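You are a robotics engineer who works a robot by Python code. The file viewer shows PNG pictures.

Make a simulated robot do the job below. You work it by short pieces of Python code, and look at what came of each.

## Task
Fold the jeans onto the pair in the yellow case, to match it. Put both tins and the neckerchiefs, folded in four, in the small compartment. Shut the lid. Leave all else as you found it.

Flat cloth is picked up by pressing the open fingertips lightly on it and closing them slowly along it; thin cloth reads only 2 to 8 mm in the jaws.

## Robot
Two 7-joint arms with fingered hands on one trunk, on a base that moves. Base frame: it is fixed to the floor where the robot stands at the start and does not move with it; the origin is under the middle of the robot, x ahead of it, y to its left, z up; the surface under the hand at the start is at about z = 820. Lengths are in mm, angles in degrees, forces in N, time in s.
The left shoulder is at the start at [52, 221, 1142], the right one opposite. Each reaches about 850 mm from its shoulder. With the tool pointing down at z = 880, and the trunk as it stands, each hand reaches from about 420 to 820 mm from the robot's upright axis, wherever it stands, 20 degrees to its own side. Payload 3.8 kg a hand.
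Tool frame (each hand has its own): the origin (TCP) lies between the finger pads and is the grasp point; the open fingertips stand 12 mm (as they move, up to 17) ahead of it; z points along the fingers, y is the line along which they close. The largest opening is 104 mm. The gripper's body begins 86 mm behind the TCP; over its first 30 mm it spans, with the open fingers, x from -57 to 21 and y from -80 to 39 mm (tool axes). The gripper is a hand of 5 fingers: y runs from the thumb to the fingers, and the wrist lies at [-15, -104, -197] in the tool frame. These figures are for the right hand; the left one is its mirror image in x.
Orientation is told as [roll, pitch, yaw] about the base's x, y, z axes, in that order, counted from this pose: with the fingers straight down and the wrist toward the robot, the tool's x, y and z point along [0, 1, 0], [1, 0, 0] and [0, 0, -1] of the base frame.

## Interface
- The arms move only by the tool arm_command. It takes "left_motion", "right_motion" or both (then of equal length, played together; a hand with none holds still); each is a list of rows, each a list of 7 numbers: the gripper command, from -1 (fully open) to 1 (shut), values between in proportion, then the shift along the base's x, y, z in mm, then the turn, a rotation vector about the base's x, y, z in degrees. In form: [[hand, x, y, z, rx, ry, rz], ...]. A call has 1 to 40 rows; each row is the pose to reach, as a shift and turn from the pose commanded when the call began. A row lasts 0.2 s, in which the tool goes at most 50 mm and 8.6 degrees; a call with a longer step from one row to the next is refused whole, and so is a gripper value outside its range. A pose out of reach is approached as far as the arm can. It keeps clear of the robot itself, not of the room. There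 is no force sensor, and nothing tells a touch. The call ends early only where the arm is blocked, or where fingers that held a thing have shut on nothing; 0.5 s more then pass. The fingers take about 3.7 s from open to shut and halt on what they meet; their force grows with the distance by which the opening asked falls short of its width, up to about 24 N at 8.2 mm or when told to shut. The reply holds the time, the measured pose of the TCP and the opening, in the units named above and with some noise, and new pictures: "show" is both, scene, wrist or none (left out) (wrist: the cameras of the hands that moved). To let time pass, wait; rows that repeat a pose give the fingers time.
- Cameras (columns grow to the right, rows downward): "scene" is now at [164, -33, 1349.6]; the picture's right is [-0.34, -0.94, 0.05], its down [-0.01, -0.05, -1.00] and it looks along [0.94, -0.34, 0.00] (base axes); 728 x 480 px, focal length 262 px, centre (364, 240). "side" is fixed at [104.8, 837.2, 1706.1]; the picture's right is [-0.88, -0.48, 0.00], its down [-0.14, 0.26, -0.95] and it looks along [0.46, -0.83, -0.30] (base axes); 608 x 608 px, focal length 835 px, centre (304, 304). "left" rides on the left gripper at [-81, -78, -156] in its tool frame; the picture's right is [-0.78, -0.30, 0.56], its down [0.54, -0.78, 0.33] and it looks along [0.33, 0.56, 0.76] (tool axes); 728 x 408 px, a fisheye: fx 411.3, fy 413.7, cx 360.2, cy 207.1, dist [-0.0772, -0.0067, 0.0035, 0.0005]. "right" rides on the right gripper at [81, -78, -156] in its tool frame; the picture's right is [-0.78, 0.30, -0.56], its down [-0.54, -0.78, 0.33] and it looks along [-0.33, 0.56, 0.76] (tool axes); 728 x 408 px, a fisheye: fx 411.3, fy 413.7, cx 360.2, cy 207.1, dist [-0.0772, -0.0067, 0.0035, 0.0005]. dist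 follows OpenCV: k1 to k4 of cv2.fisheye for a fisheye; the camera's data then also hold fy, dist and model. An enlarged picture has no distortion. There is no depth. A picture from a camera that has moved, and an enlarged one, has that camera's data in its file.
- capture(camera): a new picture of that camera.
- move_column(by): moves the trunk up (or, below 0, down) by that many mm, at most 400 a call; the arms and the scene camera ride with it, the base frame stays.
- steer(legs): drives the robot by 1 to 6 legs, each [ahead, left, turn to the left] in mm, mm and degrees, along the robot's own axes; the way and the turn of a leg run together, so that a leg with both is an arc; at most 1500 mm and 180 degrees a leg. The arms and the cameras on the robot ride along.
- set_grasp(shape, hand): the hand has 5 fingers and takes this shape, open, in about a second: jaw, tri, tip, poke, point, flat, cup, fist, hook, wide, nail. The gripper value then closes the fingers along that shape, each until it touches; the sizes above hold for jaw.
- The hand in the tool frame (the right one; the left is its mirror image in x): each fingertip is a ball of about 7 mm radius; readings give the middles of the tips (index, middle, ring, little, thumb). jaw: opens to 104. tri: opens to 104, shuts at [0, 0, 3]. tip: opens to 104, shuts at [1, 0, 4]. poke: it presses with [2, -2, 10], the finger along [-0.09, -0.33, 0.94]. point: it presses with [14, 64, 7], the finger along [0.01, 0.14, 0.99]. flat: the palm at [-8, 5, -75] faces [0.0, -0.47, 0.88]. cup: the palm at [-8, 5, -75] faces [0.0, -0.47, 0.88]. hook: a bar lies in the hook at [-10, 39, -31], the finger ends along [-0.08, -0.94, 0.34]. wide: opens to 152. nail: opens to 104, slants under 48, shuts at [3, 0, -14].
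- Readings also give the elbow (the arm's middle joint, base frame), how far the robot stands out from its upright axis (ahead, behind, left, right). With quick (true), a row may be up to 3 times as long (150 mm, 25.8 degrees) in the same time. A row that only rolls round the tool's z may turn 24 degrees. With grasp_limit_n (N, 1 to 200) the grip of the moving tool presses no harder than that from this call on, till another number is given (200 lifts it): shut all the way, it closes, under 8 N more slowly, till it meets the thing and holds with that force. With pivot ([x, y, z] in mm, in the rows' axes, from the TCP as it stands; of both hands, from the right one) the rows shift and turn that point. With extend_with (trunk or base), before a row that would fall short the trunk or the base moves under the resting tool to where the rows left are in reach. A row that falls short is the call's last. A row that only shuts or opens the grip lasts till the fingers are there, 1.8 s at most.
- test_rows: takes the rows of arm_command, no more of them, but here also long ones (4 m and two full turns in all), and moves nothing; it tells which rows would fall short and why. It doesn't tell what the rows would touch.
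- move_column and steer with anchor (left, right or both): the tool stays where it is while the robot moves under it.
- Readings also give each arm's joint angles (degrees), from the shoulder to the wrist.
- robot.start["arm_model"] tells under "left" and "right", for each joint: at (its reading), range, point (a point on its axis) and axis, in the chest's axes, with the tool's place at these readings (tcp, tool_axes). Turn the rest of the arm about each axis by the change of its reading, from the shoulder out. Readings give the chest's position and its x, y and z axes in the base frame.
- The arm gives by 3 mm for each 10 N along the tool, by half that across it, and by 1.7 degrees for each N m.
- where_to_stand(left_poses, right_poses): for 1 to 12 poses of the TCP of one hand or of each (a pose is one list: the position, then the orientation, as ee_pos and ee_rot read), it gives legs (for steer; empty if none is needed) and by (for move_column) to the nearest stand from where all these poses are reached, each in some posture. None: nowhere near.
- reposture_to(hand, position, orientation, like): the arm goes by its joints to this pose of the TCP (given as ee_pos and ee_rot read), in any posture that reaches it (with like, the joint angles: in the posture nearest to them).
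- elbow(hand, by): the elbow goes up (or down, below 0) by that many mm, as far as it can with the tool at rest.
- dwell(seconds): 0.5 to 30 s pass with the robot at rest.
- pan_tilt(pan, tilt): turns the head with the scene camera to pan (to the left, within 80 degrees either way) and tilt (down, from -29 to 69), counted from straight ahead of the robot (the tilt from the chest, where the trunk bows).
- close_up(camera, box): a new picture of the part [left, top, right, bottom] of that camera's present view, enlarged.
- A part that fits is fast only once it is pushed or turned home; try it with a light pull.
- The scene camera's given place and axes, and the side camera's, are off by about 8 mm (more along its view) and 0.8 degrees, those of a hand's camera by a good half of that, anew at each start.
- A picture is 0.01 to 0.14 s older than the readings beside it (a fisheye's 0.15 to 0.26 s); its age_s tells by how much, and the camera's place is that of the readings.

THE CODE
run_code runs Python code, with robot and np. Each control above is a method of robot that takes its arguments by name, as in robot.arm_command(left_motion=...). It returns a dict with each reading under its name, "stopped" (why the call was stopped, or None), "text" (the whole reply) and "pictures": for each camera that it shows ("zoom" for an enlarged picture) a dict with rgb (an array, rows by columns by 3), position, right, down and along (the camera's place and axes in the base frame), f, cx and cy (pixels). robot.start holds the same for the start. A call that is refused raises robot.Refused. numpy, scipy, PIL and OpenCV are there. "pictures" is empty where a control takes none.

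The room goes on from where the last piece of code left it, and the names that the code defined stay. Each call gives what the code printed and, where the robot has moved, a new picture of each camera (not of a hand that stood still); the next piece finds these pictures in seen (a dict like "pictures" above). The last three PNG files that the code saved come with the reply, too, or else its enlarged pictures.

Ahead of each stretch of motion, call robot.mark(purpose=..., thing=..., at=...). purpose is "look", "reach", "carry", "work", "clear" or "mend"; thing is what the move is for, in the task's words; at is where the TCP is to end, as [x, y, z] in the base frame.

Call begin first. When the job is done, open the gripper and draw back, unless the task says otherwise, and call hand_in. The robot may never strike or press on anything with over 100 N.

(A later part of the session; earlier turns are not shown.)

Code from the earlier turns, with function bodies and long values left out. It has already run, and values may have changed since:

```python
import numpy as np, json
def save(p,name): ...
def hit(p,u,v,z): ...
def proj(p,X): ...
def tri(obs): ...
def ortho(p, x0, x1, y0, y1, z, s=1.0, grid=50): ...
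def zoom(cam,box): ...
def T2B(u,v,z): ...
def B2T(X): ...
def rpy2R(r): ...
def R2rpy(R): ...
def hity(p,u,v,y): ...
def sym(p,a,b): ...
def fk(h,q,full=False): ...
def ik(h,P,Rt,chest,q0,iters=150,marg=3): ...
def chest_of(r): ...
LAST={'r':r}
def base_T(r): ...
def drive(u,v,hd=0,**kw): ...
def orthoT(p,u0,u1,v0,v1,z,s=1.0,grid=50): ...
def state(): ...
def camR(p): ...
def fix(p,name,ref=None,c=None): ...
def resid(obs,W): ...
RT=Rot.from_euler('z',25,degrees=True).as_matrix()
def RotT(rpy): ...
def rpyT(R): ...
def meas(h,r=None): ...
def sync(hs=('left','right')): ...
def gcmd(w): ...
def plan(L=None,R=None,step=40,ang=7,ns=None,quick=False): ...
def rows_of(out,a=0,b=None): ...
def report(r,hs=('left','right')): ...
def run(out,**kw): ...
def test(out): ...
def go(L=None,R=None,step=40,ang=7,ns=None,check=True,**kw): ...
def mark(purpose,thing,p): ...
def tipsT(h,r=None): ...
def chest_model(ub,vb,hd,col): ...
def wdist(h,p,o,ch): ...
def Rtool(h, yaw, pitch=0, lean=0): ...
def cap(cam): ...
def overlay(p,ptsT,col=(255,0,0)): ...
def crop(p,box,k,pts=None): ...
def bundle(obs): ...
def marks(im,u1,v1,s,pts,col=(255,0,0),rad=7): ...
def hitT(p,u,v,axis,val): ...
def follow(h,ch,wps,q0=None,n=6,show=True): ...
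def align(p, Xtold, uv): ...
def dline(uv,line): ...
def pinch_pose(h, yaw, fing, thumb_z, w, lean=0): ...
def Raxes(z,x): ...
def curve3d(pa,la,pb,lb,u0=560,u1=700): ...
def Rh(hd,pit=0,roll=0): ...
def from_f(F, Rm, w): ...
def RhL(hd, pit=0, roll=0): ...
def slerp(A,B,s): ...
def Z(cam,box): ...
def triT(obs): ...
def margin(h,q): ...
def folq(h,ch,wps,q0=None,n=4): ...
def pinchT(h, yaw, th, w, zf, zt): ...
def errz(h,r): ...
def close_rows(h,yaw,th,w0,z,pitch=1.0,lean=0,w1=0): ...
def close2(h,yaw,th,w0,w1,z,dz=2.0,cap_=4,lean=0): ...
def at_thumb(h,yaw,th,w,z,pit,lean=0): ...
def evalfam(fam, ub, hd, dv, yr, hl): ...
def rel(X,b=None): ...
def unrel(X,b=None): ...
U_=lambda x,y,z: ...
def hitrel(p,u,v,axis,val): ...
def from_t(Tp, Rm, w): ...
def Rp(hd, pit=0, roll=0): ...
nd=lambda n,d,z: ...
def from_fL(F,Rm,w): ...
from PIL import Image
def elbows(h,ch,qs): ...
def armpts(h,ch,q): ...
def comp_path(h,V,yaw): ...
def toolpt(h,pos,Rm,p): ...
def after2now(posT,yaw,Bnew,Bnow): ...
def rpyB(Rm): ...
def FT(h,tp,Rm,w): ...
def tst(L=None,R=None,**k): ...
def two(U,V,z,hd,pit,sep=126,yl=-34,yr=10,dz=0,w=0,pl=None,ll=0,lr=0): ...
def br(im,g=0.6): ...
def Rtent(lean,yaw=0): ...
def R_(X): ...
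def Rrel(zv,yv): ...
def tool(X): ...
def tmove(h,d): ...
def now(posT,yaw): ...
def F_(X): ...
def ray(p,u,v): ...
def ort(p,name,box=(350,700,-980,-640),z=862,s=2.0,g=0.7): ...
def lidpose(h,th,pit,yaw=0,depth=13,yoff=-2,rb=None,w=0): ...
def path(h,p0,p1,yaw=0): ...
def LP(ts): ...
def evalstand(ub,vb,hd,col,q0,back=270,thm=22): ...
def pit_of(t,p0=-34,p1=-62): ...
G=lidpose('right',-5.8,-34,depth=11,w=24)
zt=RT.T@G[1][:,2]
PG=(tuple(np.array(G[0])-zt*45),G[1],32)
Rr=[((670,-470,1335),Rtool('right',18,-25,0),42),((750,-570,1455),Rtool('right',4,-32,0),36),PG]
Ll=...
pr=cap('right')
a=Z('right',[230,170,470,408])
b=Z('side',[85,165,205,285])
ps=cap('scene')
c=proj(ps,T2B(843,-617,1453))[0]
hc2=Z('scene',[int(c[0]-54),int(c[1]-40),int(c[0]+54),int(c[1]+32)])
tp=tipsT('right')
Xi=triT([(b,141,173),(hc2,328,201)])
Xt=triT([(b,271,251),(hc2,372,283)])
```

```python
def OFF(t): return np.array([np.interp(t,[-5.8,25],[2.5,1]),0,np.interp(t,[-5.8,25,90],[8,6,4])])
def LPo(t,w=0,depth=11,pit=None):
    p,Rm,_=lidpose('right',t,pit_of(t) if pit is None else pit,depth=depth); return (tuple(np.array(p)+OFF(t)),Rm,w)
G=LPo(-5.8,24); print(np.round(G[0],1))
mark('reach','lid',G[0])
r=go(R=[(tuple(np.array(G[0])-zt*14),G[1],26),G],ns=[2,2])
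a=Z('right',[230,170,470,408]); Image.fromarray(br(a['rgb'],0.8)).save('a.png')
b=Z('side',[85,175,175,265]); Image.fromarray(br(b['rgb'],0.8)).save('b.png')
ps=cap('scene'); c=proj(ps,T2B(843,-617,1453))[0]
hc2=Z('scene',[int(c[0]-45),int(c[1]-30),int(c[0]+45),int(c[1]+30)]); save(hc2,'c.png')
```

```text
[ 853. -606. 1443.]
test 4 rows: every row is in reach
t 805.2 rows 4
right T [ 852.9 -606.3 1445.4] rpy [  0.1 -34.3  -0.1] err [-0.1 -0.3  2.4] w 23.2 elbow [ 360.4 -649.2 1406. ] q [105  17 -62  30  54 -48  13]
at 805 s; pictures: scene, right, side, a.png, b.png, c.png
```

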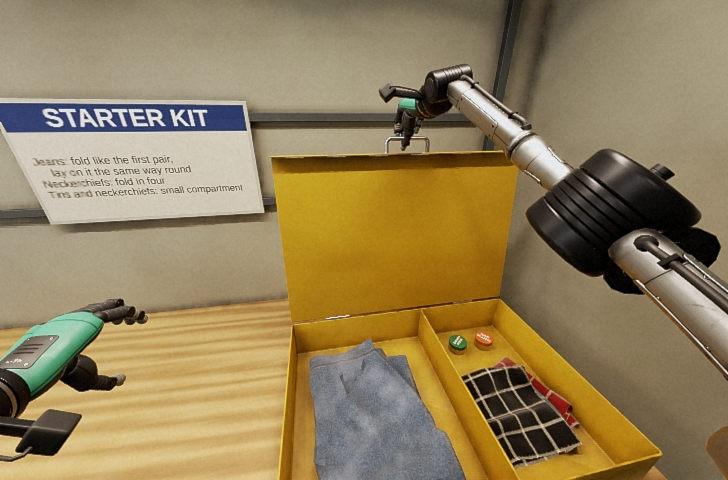

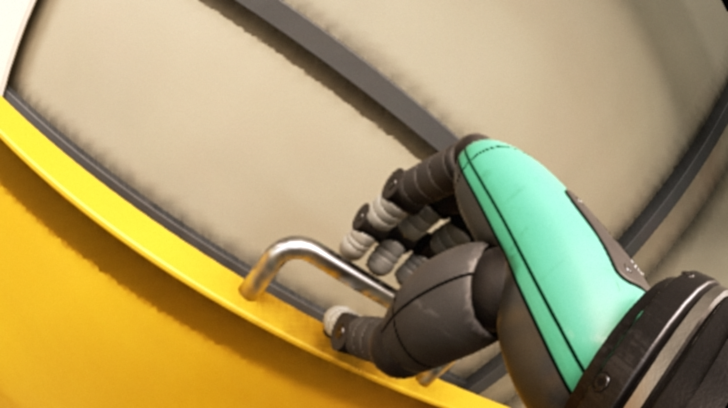

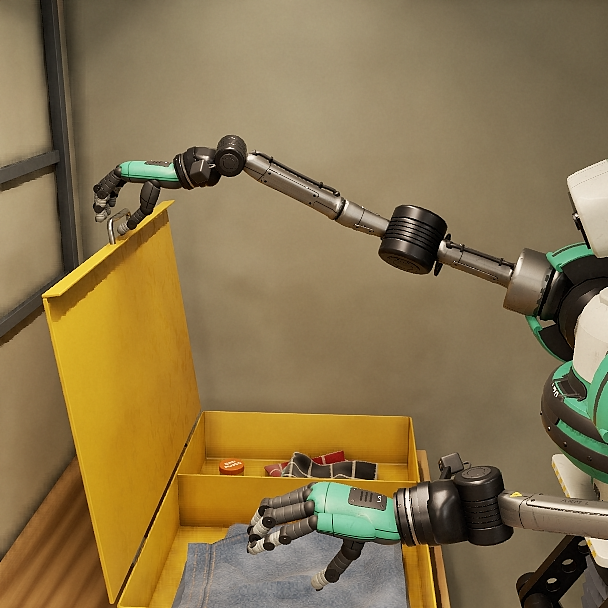

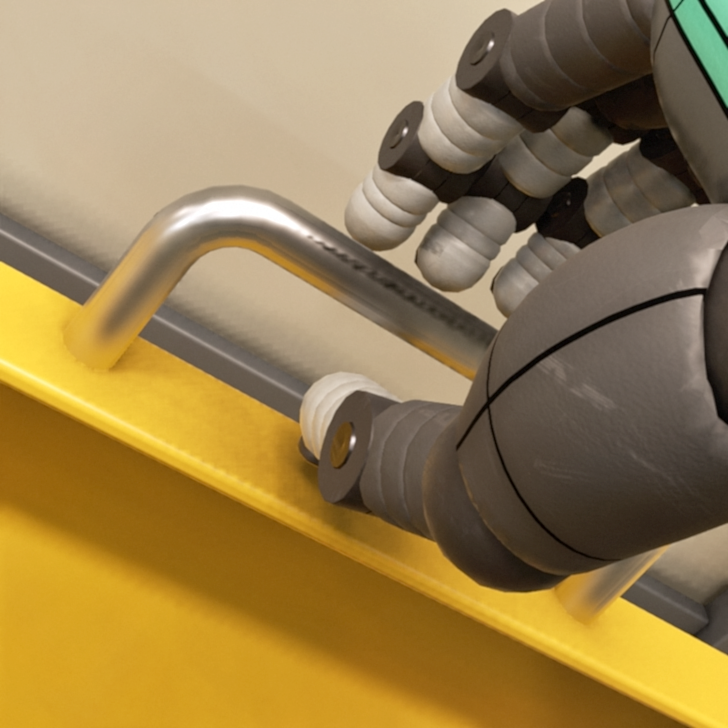

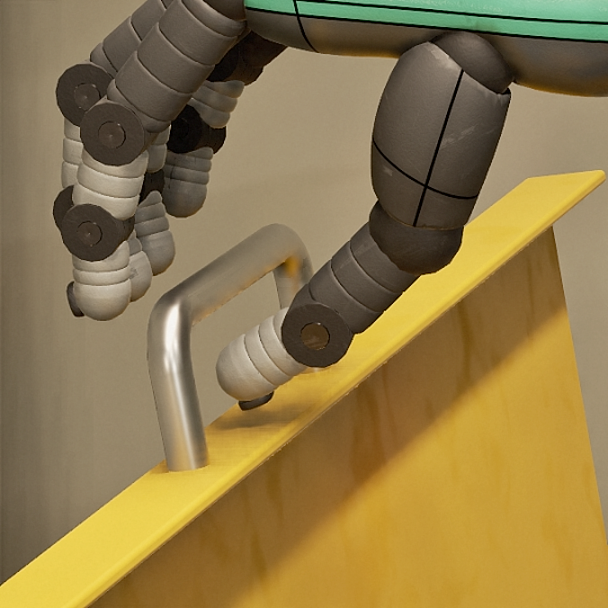

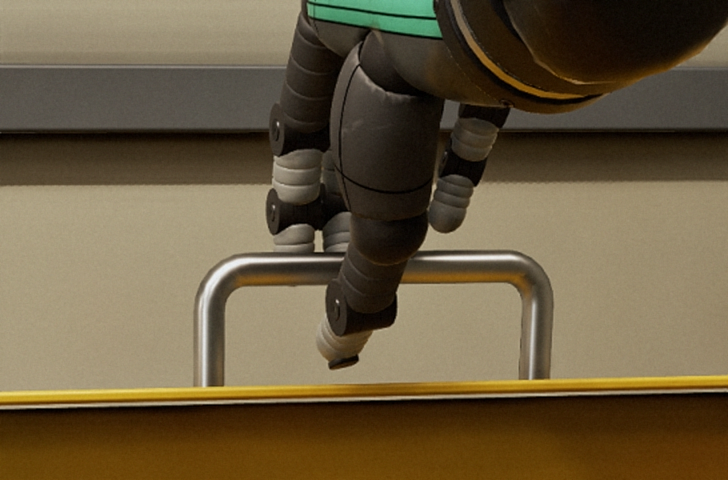

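```python
mark('work','lid',LPo(-5.8,0,14)[0])
G2=LPo(-5.8,0,14)
r=go(R=[(G2[0],G2[1],10),G2,G2],ns=[3,3,2],grasp_limit_n=24)
print(r['right_fingertips'])
a=Z('right',[230,170,470,408]); Image.fromarray(br(a['rgb'],0.8)).save('a.png')
b=Z('side',[85,175,175,265]); Image.fromarray(br(b['rgb'],0.8)).save('b.png')
```

```text
test 8 rows: every row is in reach
t 808.2 rows 8
right T [ 853.4 -604.9 1439.9] rpy [ -0.1 -34.2   0.2] err [-1.3  1.1 -0.6] w 2.5 elbow [ 361.  -650.6 1401.9] q [105  17 -62  30  53 -48  13]
[[4.8, 4.0, 1.7], [-10.1, 2.3, 1.0], [-26.7, 3.2, -0.3], [-42.7, 9.5, -12.1], [0.1, -4.5, 0.9]]
at 808 s; pictures: scene, right, side, a.png, b.png
```

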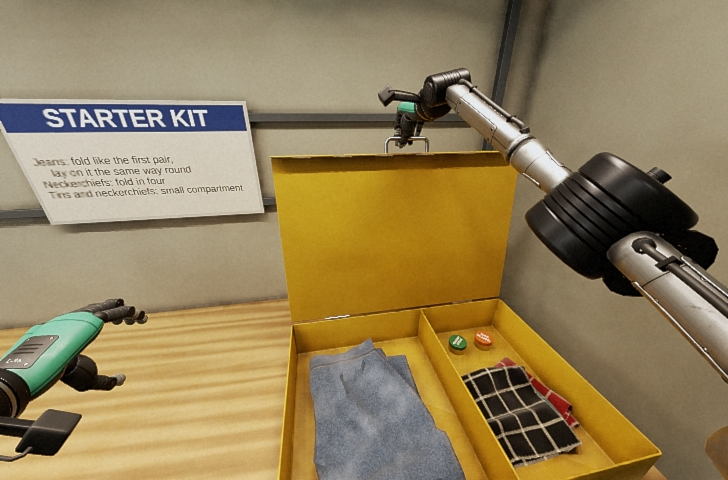

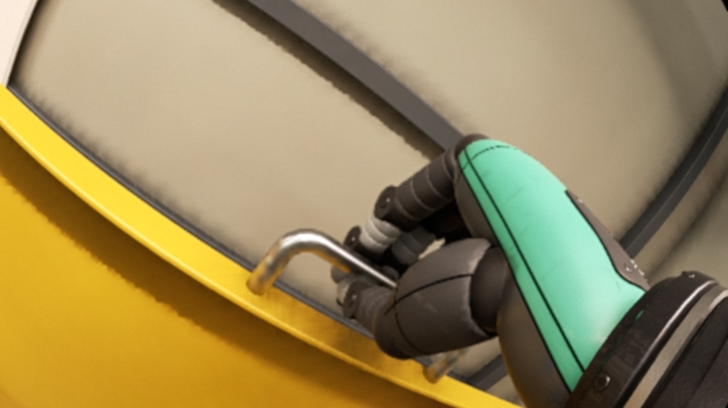

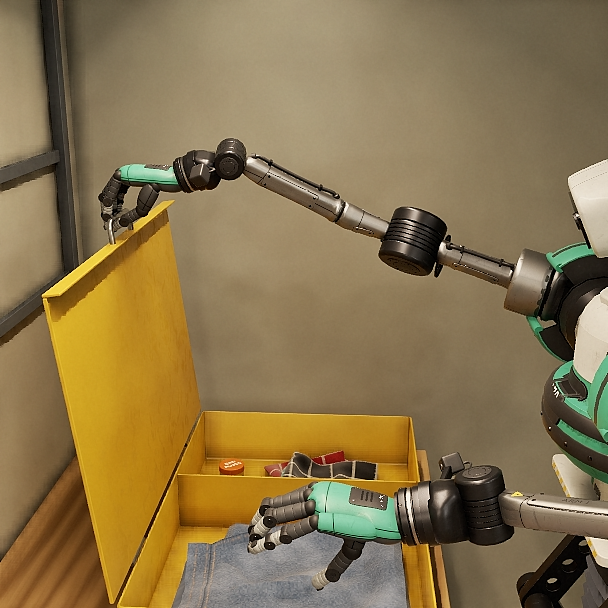

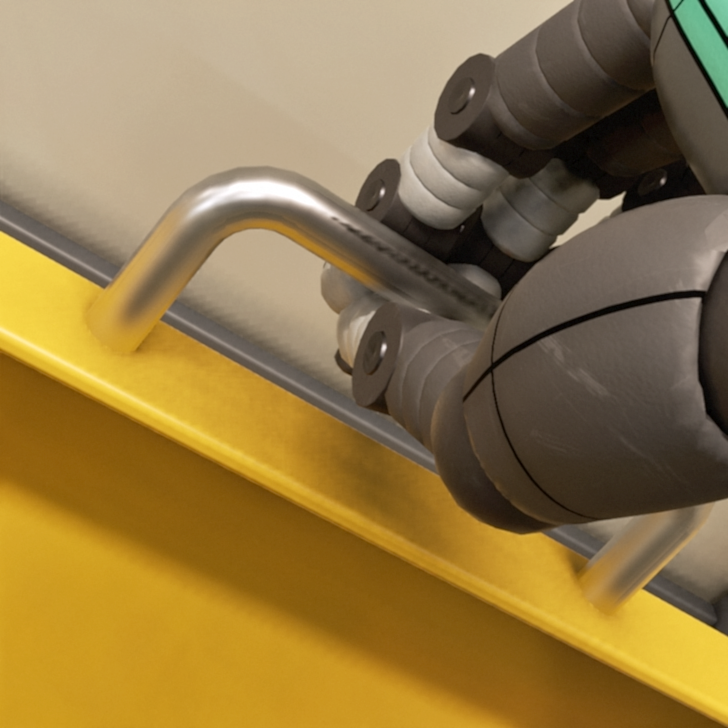

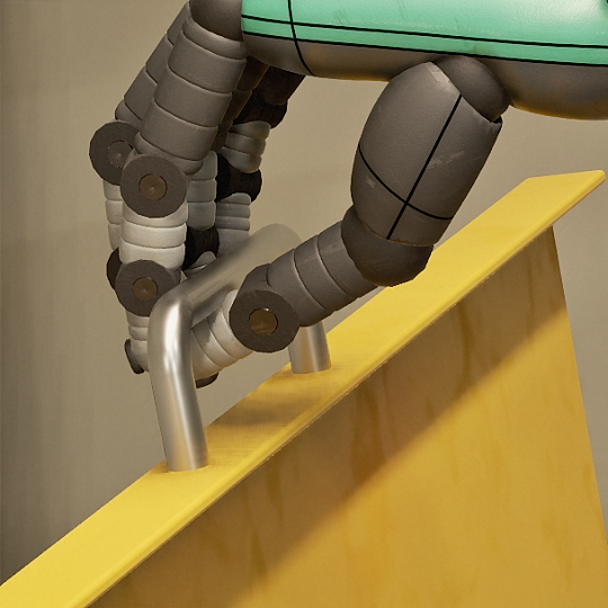

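```python
ts=[-4.8,-2.8,0,3.2,6.6,10,13.4,16.6,19.2,21,22]
mark('work','lid',LPo(22,0,14)[0])
r=go(R=[LPo(t,0,14) for t in ts],ns=[1]*len(ts))
print(r['right_fingertips'],r['stopped'])
a=Z('right',[230,170,470,408]); Image.fromarray(br(a['rgb'],0.8)).save('a.png')
pS=cap('side'); c=proj(pS,T2B(*LPo(22)[0]))[0]
b=Z('side',[int(c[0]-45),int(c[1]-45),int(c[0]+45),int(c[1]+45)]); Image.fromarray(br(b['rgb'],0.8)).save('b.png')
```

```text
test 11 rows: every row is in reach
t 810.9 rows 11
right T [ 618.  -603.7 1403.9] rpy [  0.1 -41.9  -0. ] err [ 1.8  2.3 -2.3] w 0.0 elbow [ 221.6 -850.4 1338.1] q [ 93  68 -62 121  43 -66  56]
[[5.8, 3.1, 2.8], [-11.5, 1.9, 1.8], [-28.3, 1.1, -0.7], [-44.1, 11.2, -12.3], [-1.3, -1.9, 1.3]] None
at 811 s; pictures: scene, right, side, a.png, b.png
```

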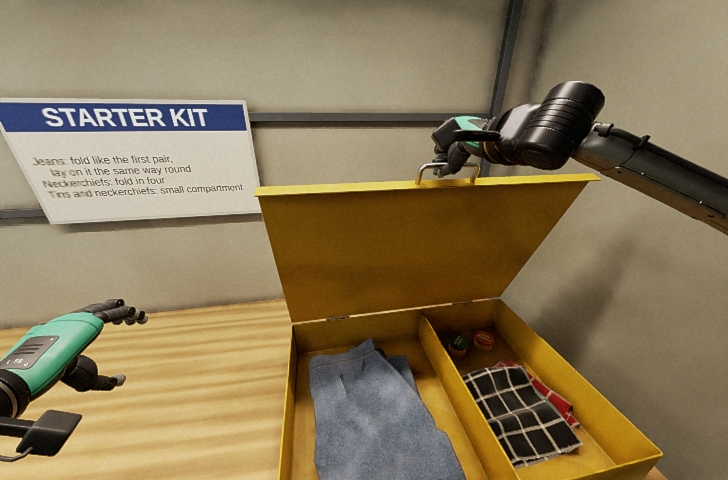

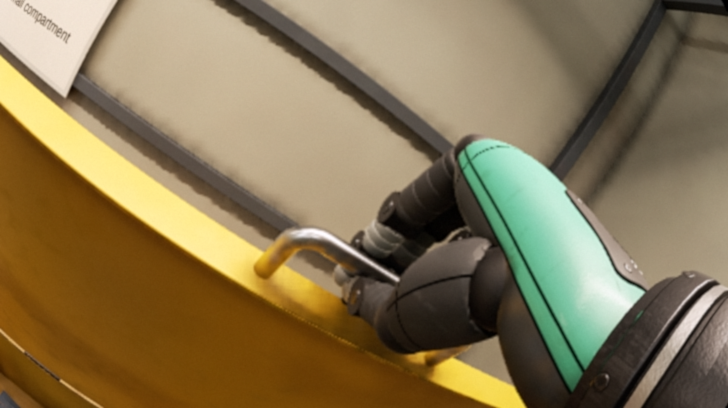

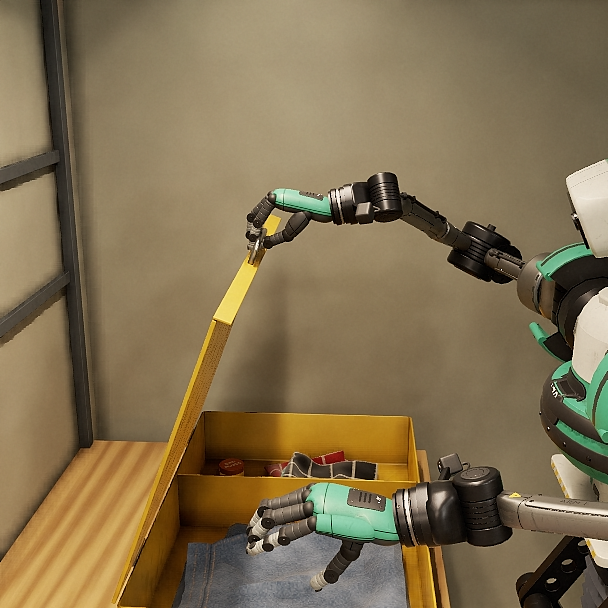

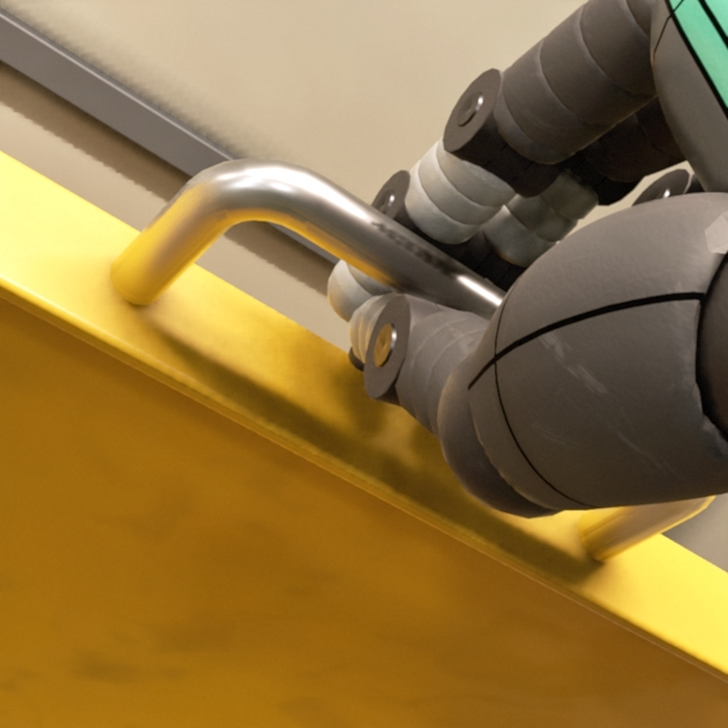

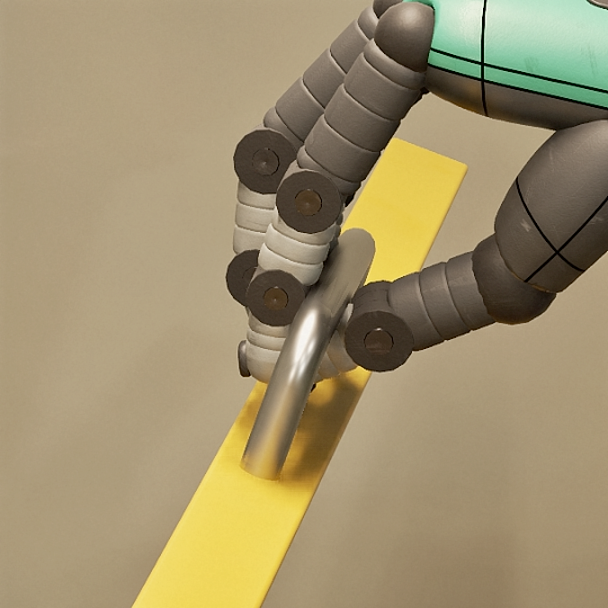

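```python
mark('work','lid',LPo(22,0,14)[0])
r=robot.steer(legs=[[-260,0,0]],anchor='right'); LAST['r']=r; print(r['stopped'],base_T(r)); BS=base_T(r)
sync(); report(r); print(r['right_fingertips'])
a=Z('right',[230,170,470,408]); Image.fromarray(br(a['rgb'],0.8)).save('a.png')
b=Z('side',[int(c[0]-45),int(c[1]-45),int(c[0]+45),int(c[1]+45)]); Image.fromarray(br(b['rgb'],0.8)).save('b.png')
ts2=[23,25,28,31.4,34.8,38.2,41.6,45,48.4,51.8,55.2,58.6,62,65.4,68.8,72.2,75.4,78.4,81,83,84.5,85.3]
print(tst(None,[LPo(t,0,16) for t in ts2+[91.5]]))
```

```text
None [-185.6 -369.6    0.3]
left T [ 261.2  -80.2 1170.7] rpy [  0.2 -38.1  -4.9] err [0. 0. 0.] w 68.2 elbow [-192.4  141.4 1359.9] q [ 44 103 -59 142  -4 -36  98]
right T [ 617.3 -604.3 1405.8] rpy [  0.1 -42.1   0.2] err [0. 0. 0.] w 0.0 elbow [ 103.8 -677.2 1367.2] q [ 98  22 -66  40  47 -36  25]
[[2.3, 3.3, 2.7], [-10.9, 4.7, 3.1], [-26.8, -3.2, -1.5], [-44.0, 6.8, -11.0], [-3.0, -2.7, 1.2]]
test 24 rows: every row is in reach
True
at 817 s; pictures: scene, left, side, a.png, b.png
```

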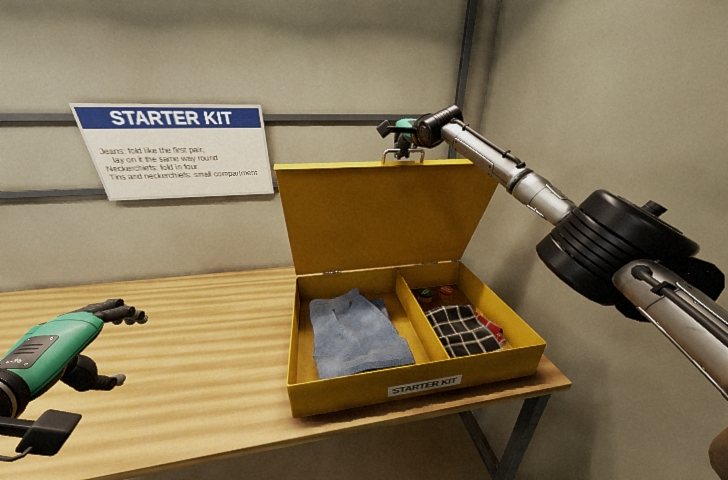

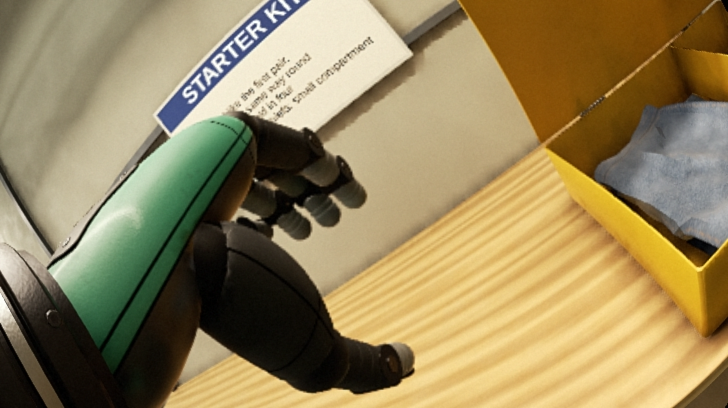

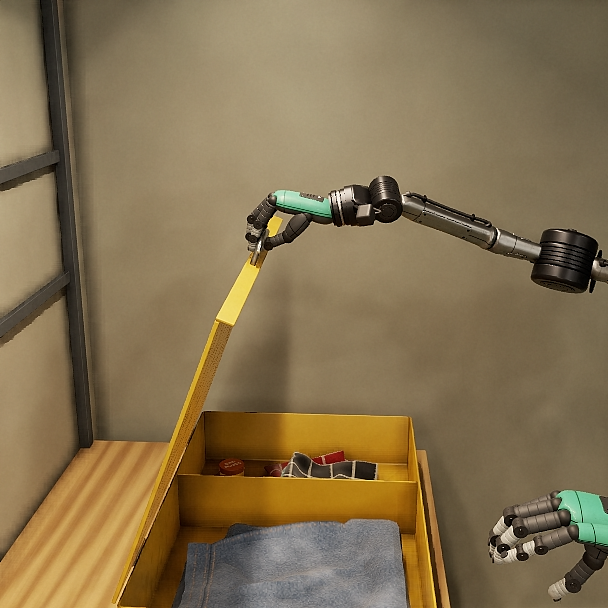

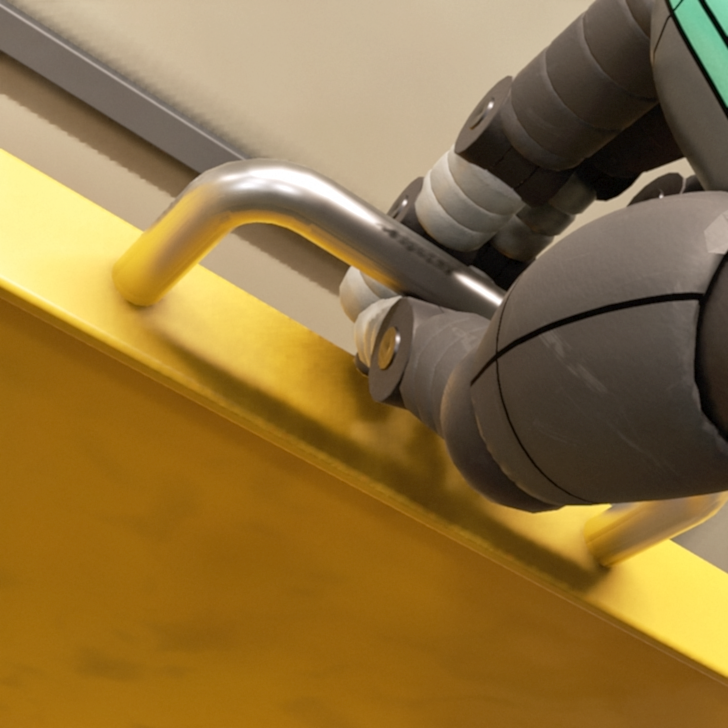

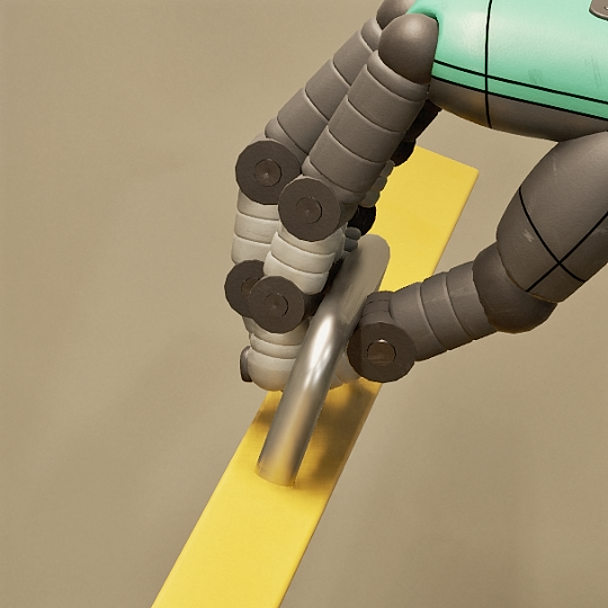

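```python
VB=-621.5
mark('work','lid',LPo(85.3,0,16)[0])
r=go(R=[LPo(t,0,16) for t in ts2],ns=[1]*len(ts2))
print(r['right_fingertips'],r['stopped'])
a=Z('right',[200,130,480,408]); Image.fromarray(br(a['rgb'],0.8)).save('a.png')
pS=cap('side'); c=proj(pS,T2B(*LPo(86)[0]))[0]
b=Z('side',[int(c[0]-60),int(c[1]-50),int(c[0]+60),int(c[1]+70)]); Image.fromarray(br(b['rgb'],0.8)).save('b.png')
l=Z('left',[560,130,728,360]); Image.fromarray(br(l['rgb'],0.8)).save('c.png')
```

```text
test 22 rows: every row is in reach
t 821.7 rows 22
right T [ 310.7 -607.2  982.2] rpy [ -0.8 -60.3   1.2] err [ 2.7  0.3 -0.9] w 0.0 elbow [ -89.1 -832.4 1175. ] q [ 29  61 -78 106 -71 -64 129]
[[2.3, 3.3, 2.7], [-10.2, 4.0, 3.2], [-26.8, -3.2, -1.5], [-43.7, 6.7, -10.8], [-3.0, -2.7, 1.2]] None
at 822 s; pictures: scene, right, side, a.png, b.png, c.png
```

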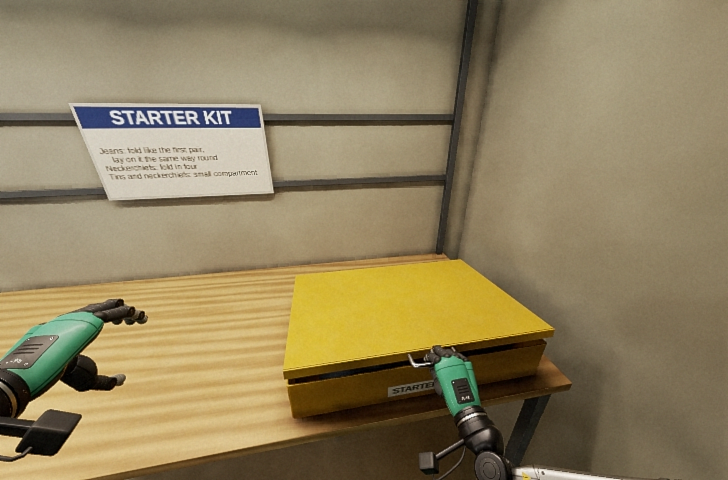

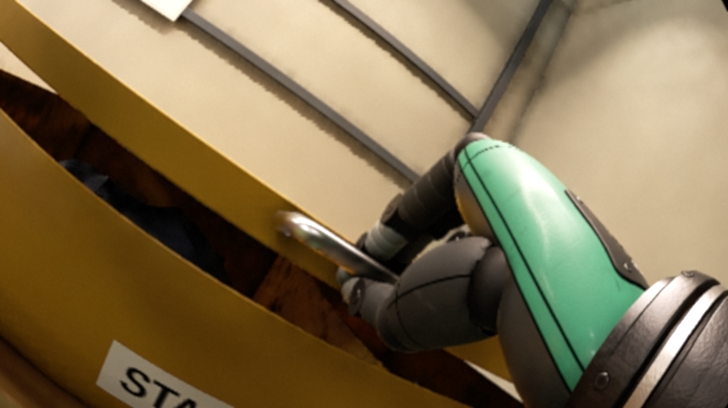

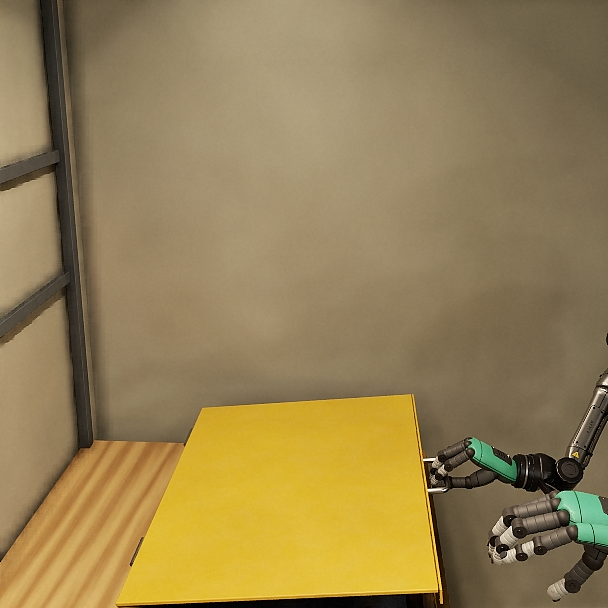

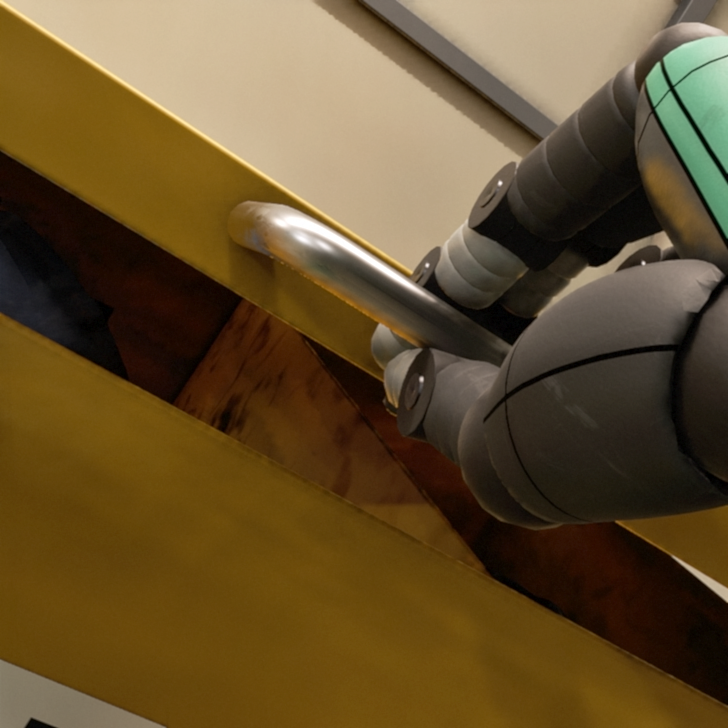

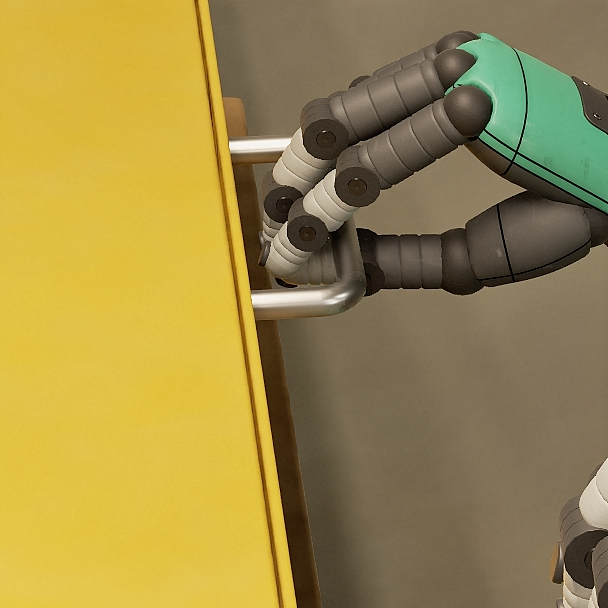

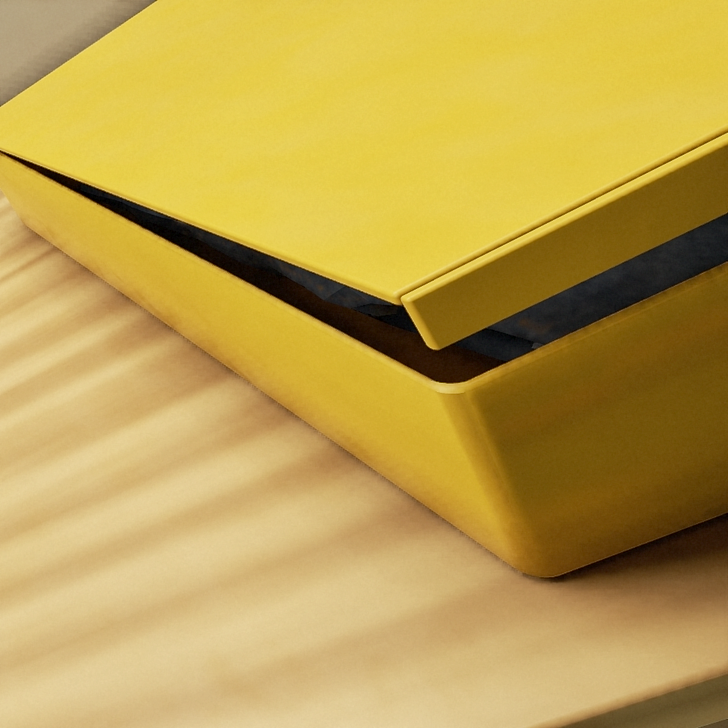

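```python
A=hitT(l,401,305,1,-281);B=hitT(l,447,388,1,-285); print(A,B,A[2]-B[2])
print(hitT(l,401,305,0,333),hitT(l,447,388,0,335))
sc=Z('scene',[265,345,345,425]); Image.fromarray(br(sc['rgb'],0.8)).save('a.png')
print('bar',hitT(b,345,290,1,-570))
for t in (90,90.9,91.5): print(t,np.round(LPo(t,0,16,-66)[0],1))
```

```text
[ 330.6 -281.   991.3] [ 334.2 -285.   941.5] 49.72801171116316
[ 333.  -282.4  988.7] [ 335.  -285.5  940.5]
bar [ 294.1 -570.   987.6]
90 [ 306.8 -607.5  943.3]
90.9 [ 306.9 -607.5  935.4]
91.5 [ 307.  -607.5  930.2]
at 822 s; pictures: a.png
```

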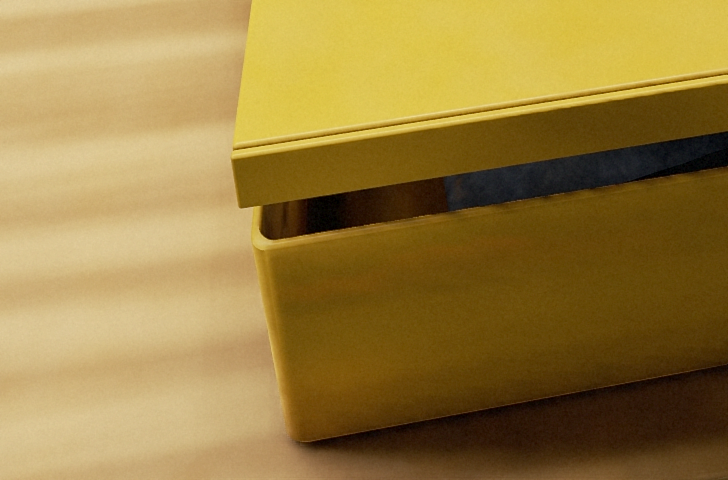

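```python
ts3=[86.3,87.6,88.9,90.0,90.8,91.4,91.8]
def LPe(t):
    p,Rm,w=LPo(t,0,16,np.interp(t,[85.3,91.4],[-60.4,-66])); return (tuple(np.array(p)+[1,0,0]),Rm,w)
mark('work','lid',LPe(91.8)[0])
r=go(R=[LPe(t) for t in ts3],ns=[1]*len(ts3))
print(r['right_fingertips'],r['stopped'])
a=Z('right',[200,130,480,408]); Image.fromarray(br(a['rgb'],0.8)).save('a.png')
b=Z('side',[int(c[0]-60),int(c[1]-40),int(c[0]+60),int(c[1]+80)]); Image.fromarray(br(b['rgb'],0.8)).save('b.png')
l=Z('left',[560,130,728,360]); Image.fromarray(br(l['rgb'],0.8)).save('c.png')
```

```text
test 7 rows: every row is in reach
t 823.5 rows 7
right T [ 310.6 -607.   932.8] rpy [ -1.5 -66.3   1.6] err [2.5 0.5 5.2] w 0.0 elbow [ -77.1 -801.5 1138.9] q [ 28  52 -82  90 -82 -71 139]
[[2.8, 3.8, 2.9], [-10.6, 4.0, 2.8], [-27.1, -1.6, -1.1], [-42.5, 8.2, -10.5], [-2.6, -1.5, 1.0]] None
at 823 s; pictures: scene, right, side, a.png, b.png, c.png
```

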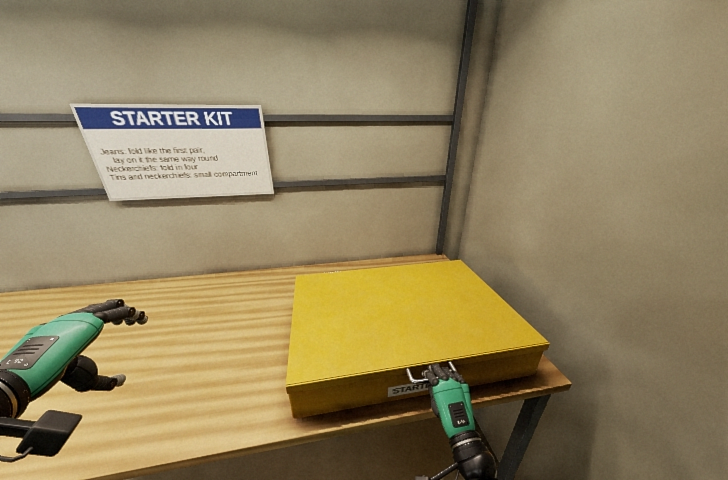

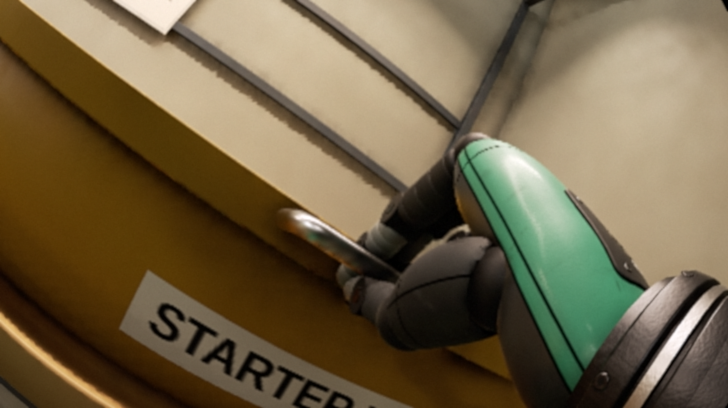

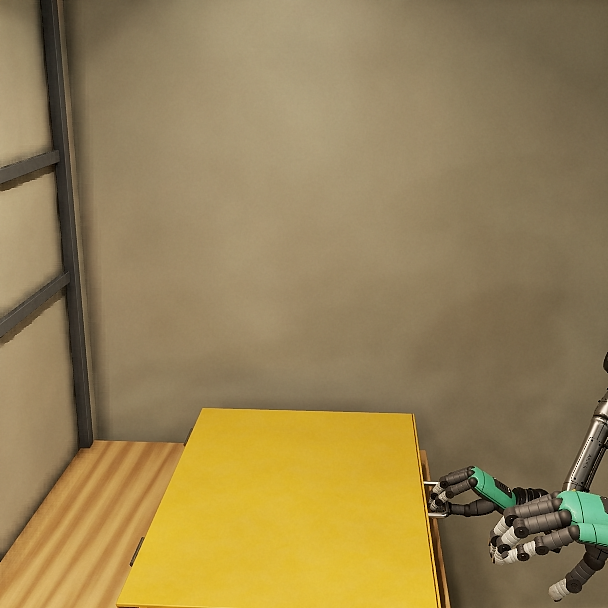

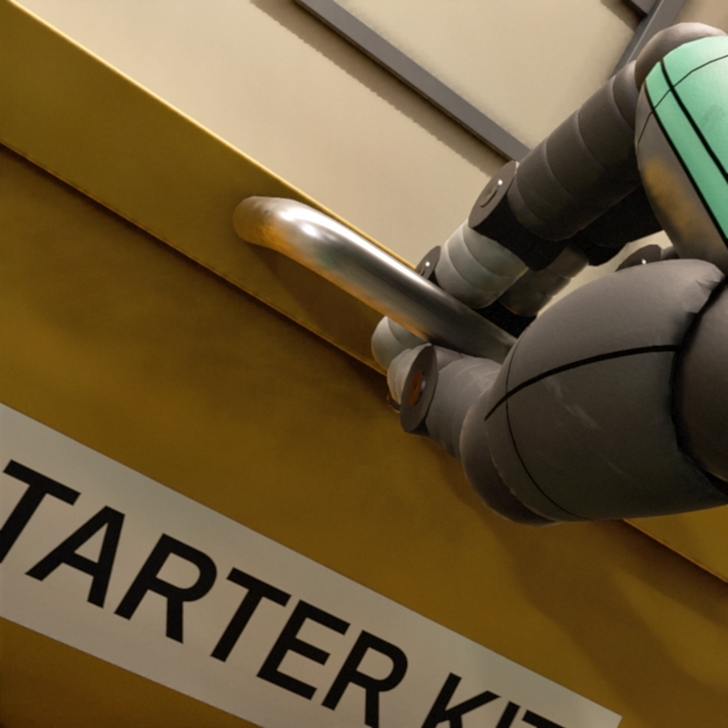

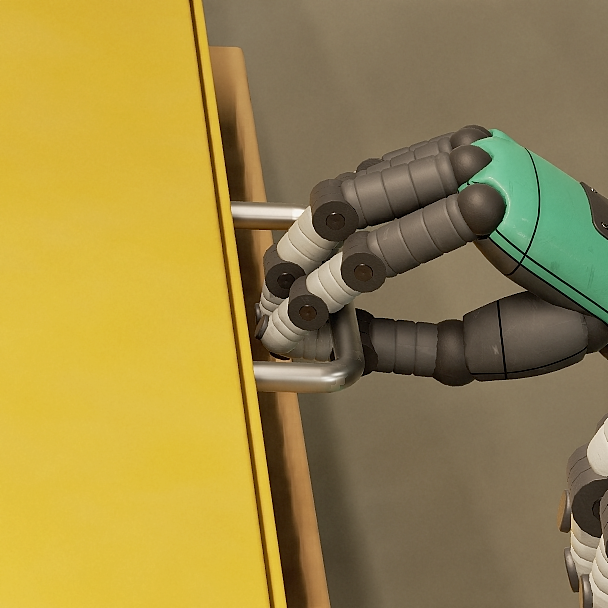

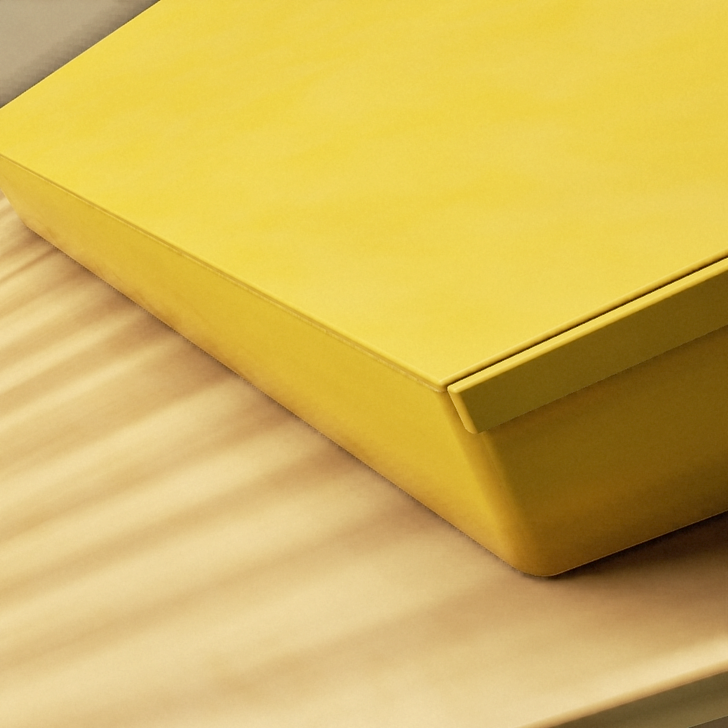

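```python
Re=Rtool('right',0,-66,0); ze=RT.T@Re[:,2]; P0=np.array([307.,-607.5,932.5])
Wc=[(tuple(P0),Re,8),(tuple(P0-ze*4),Re,20),(tuple(P0-ze*9),Re,32),(tuple(P0-ze*50),Re,46),((215,-620,1005),Rtool('right',2,-60,0),70),((185,-640,1080),Rtool('right',4,-52,0),104)]
o=plan(None,Wc,ns=[2,2,2,3,3,5])
if test(o):
    mark('clear','lid',(185,-640,1080))
    r=run(o)
    l=Z('left',[560,130,728,360]); Image.fromarray(br(l['rgb'],0.8)).save('a.png')
    sc=Z('scene',[260,240,600,440]); save(sc,'b.png')
```

```text
test 17 rows: every row is in reach
t 828.0 rows 17
right T [ 183.9 -641.2 1080.6] rpy [ -0.2 -52.2   4.1] err [-1.1 -1.2  0.6] w 96.1 elbow [-170.5 -883.9 1330.9] q [ 23  98 -78 143 -65 -64 130]
at 829 s; pictures: scene, right, side, a.png, b.png
```

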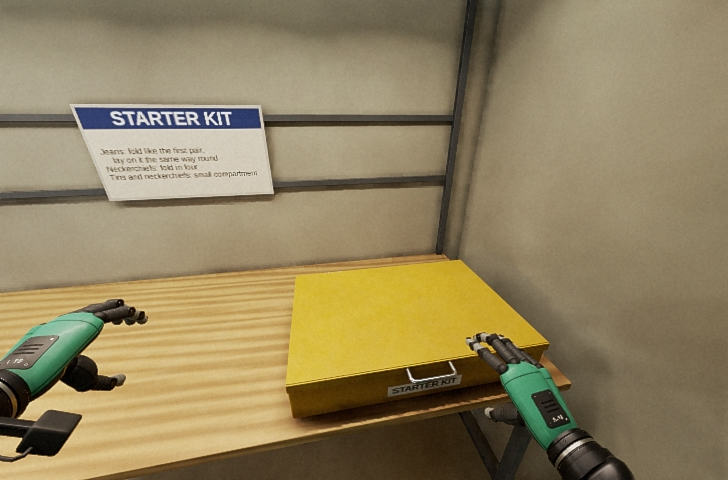

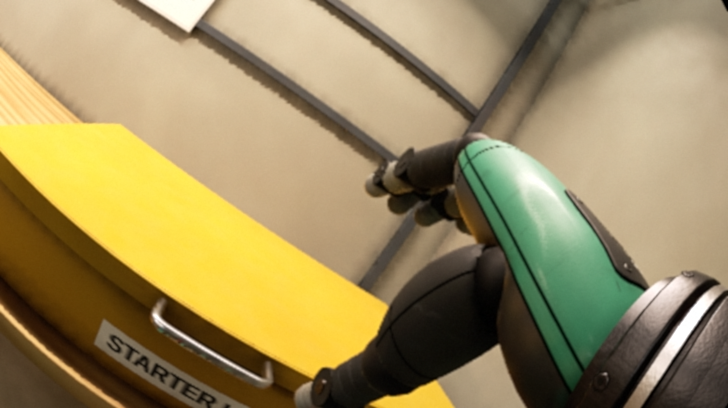

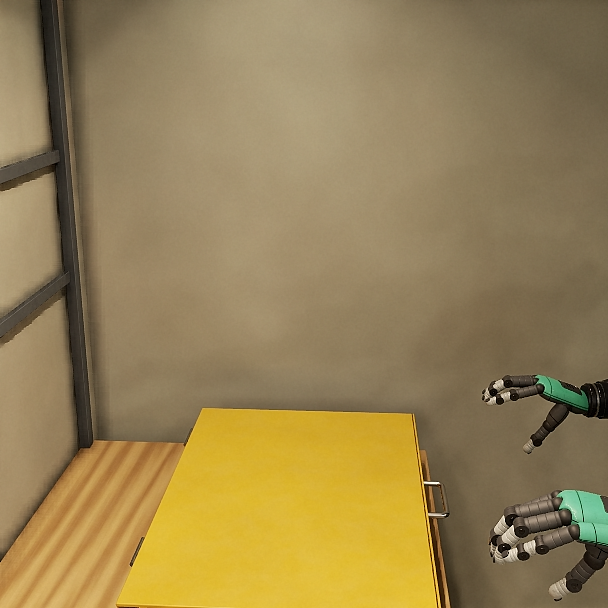

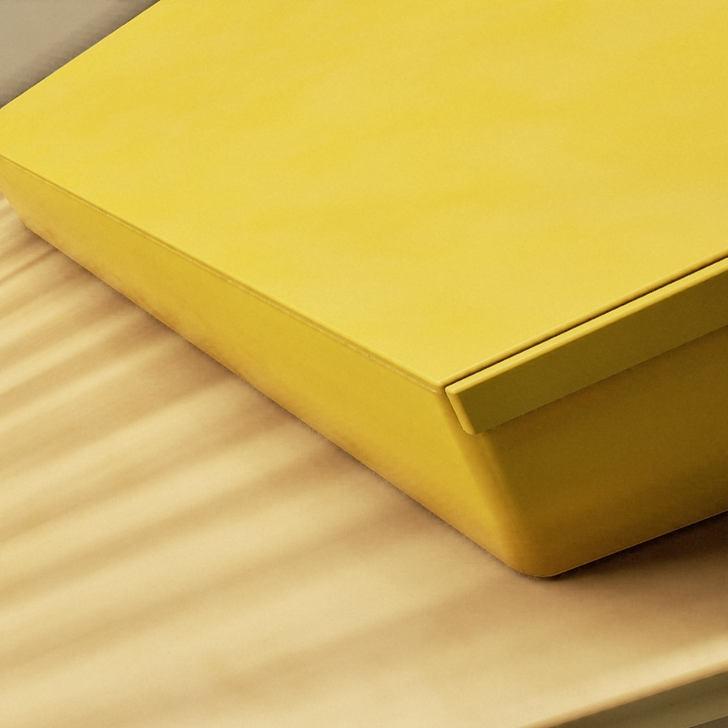

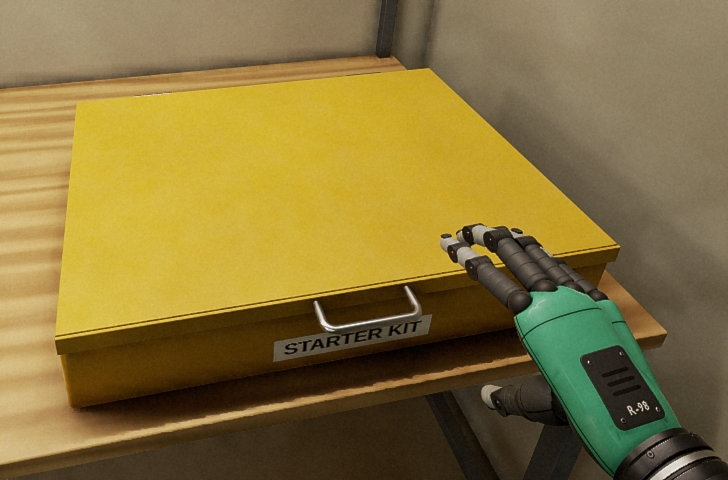

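Request:
hand_in()

```text
Handed in.
```

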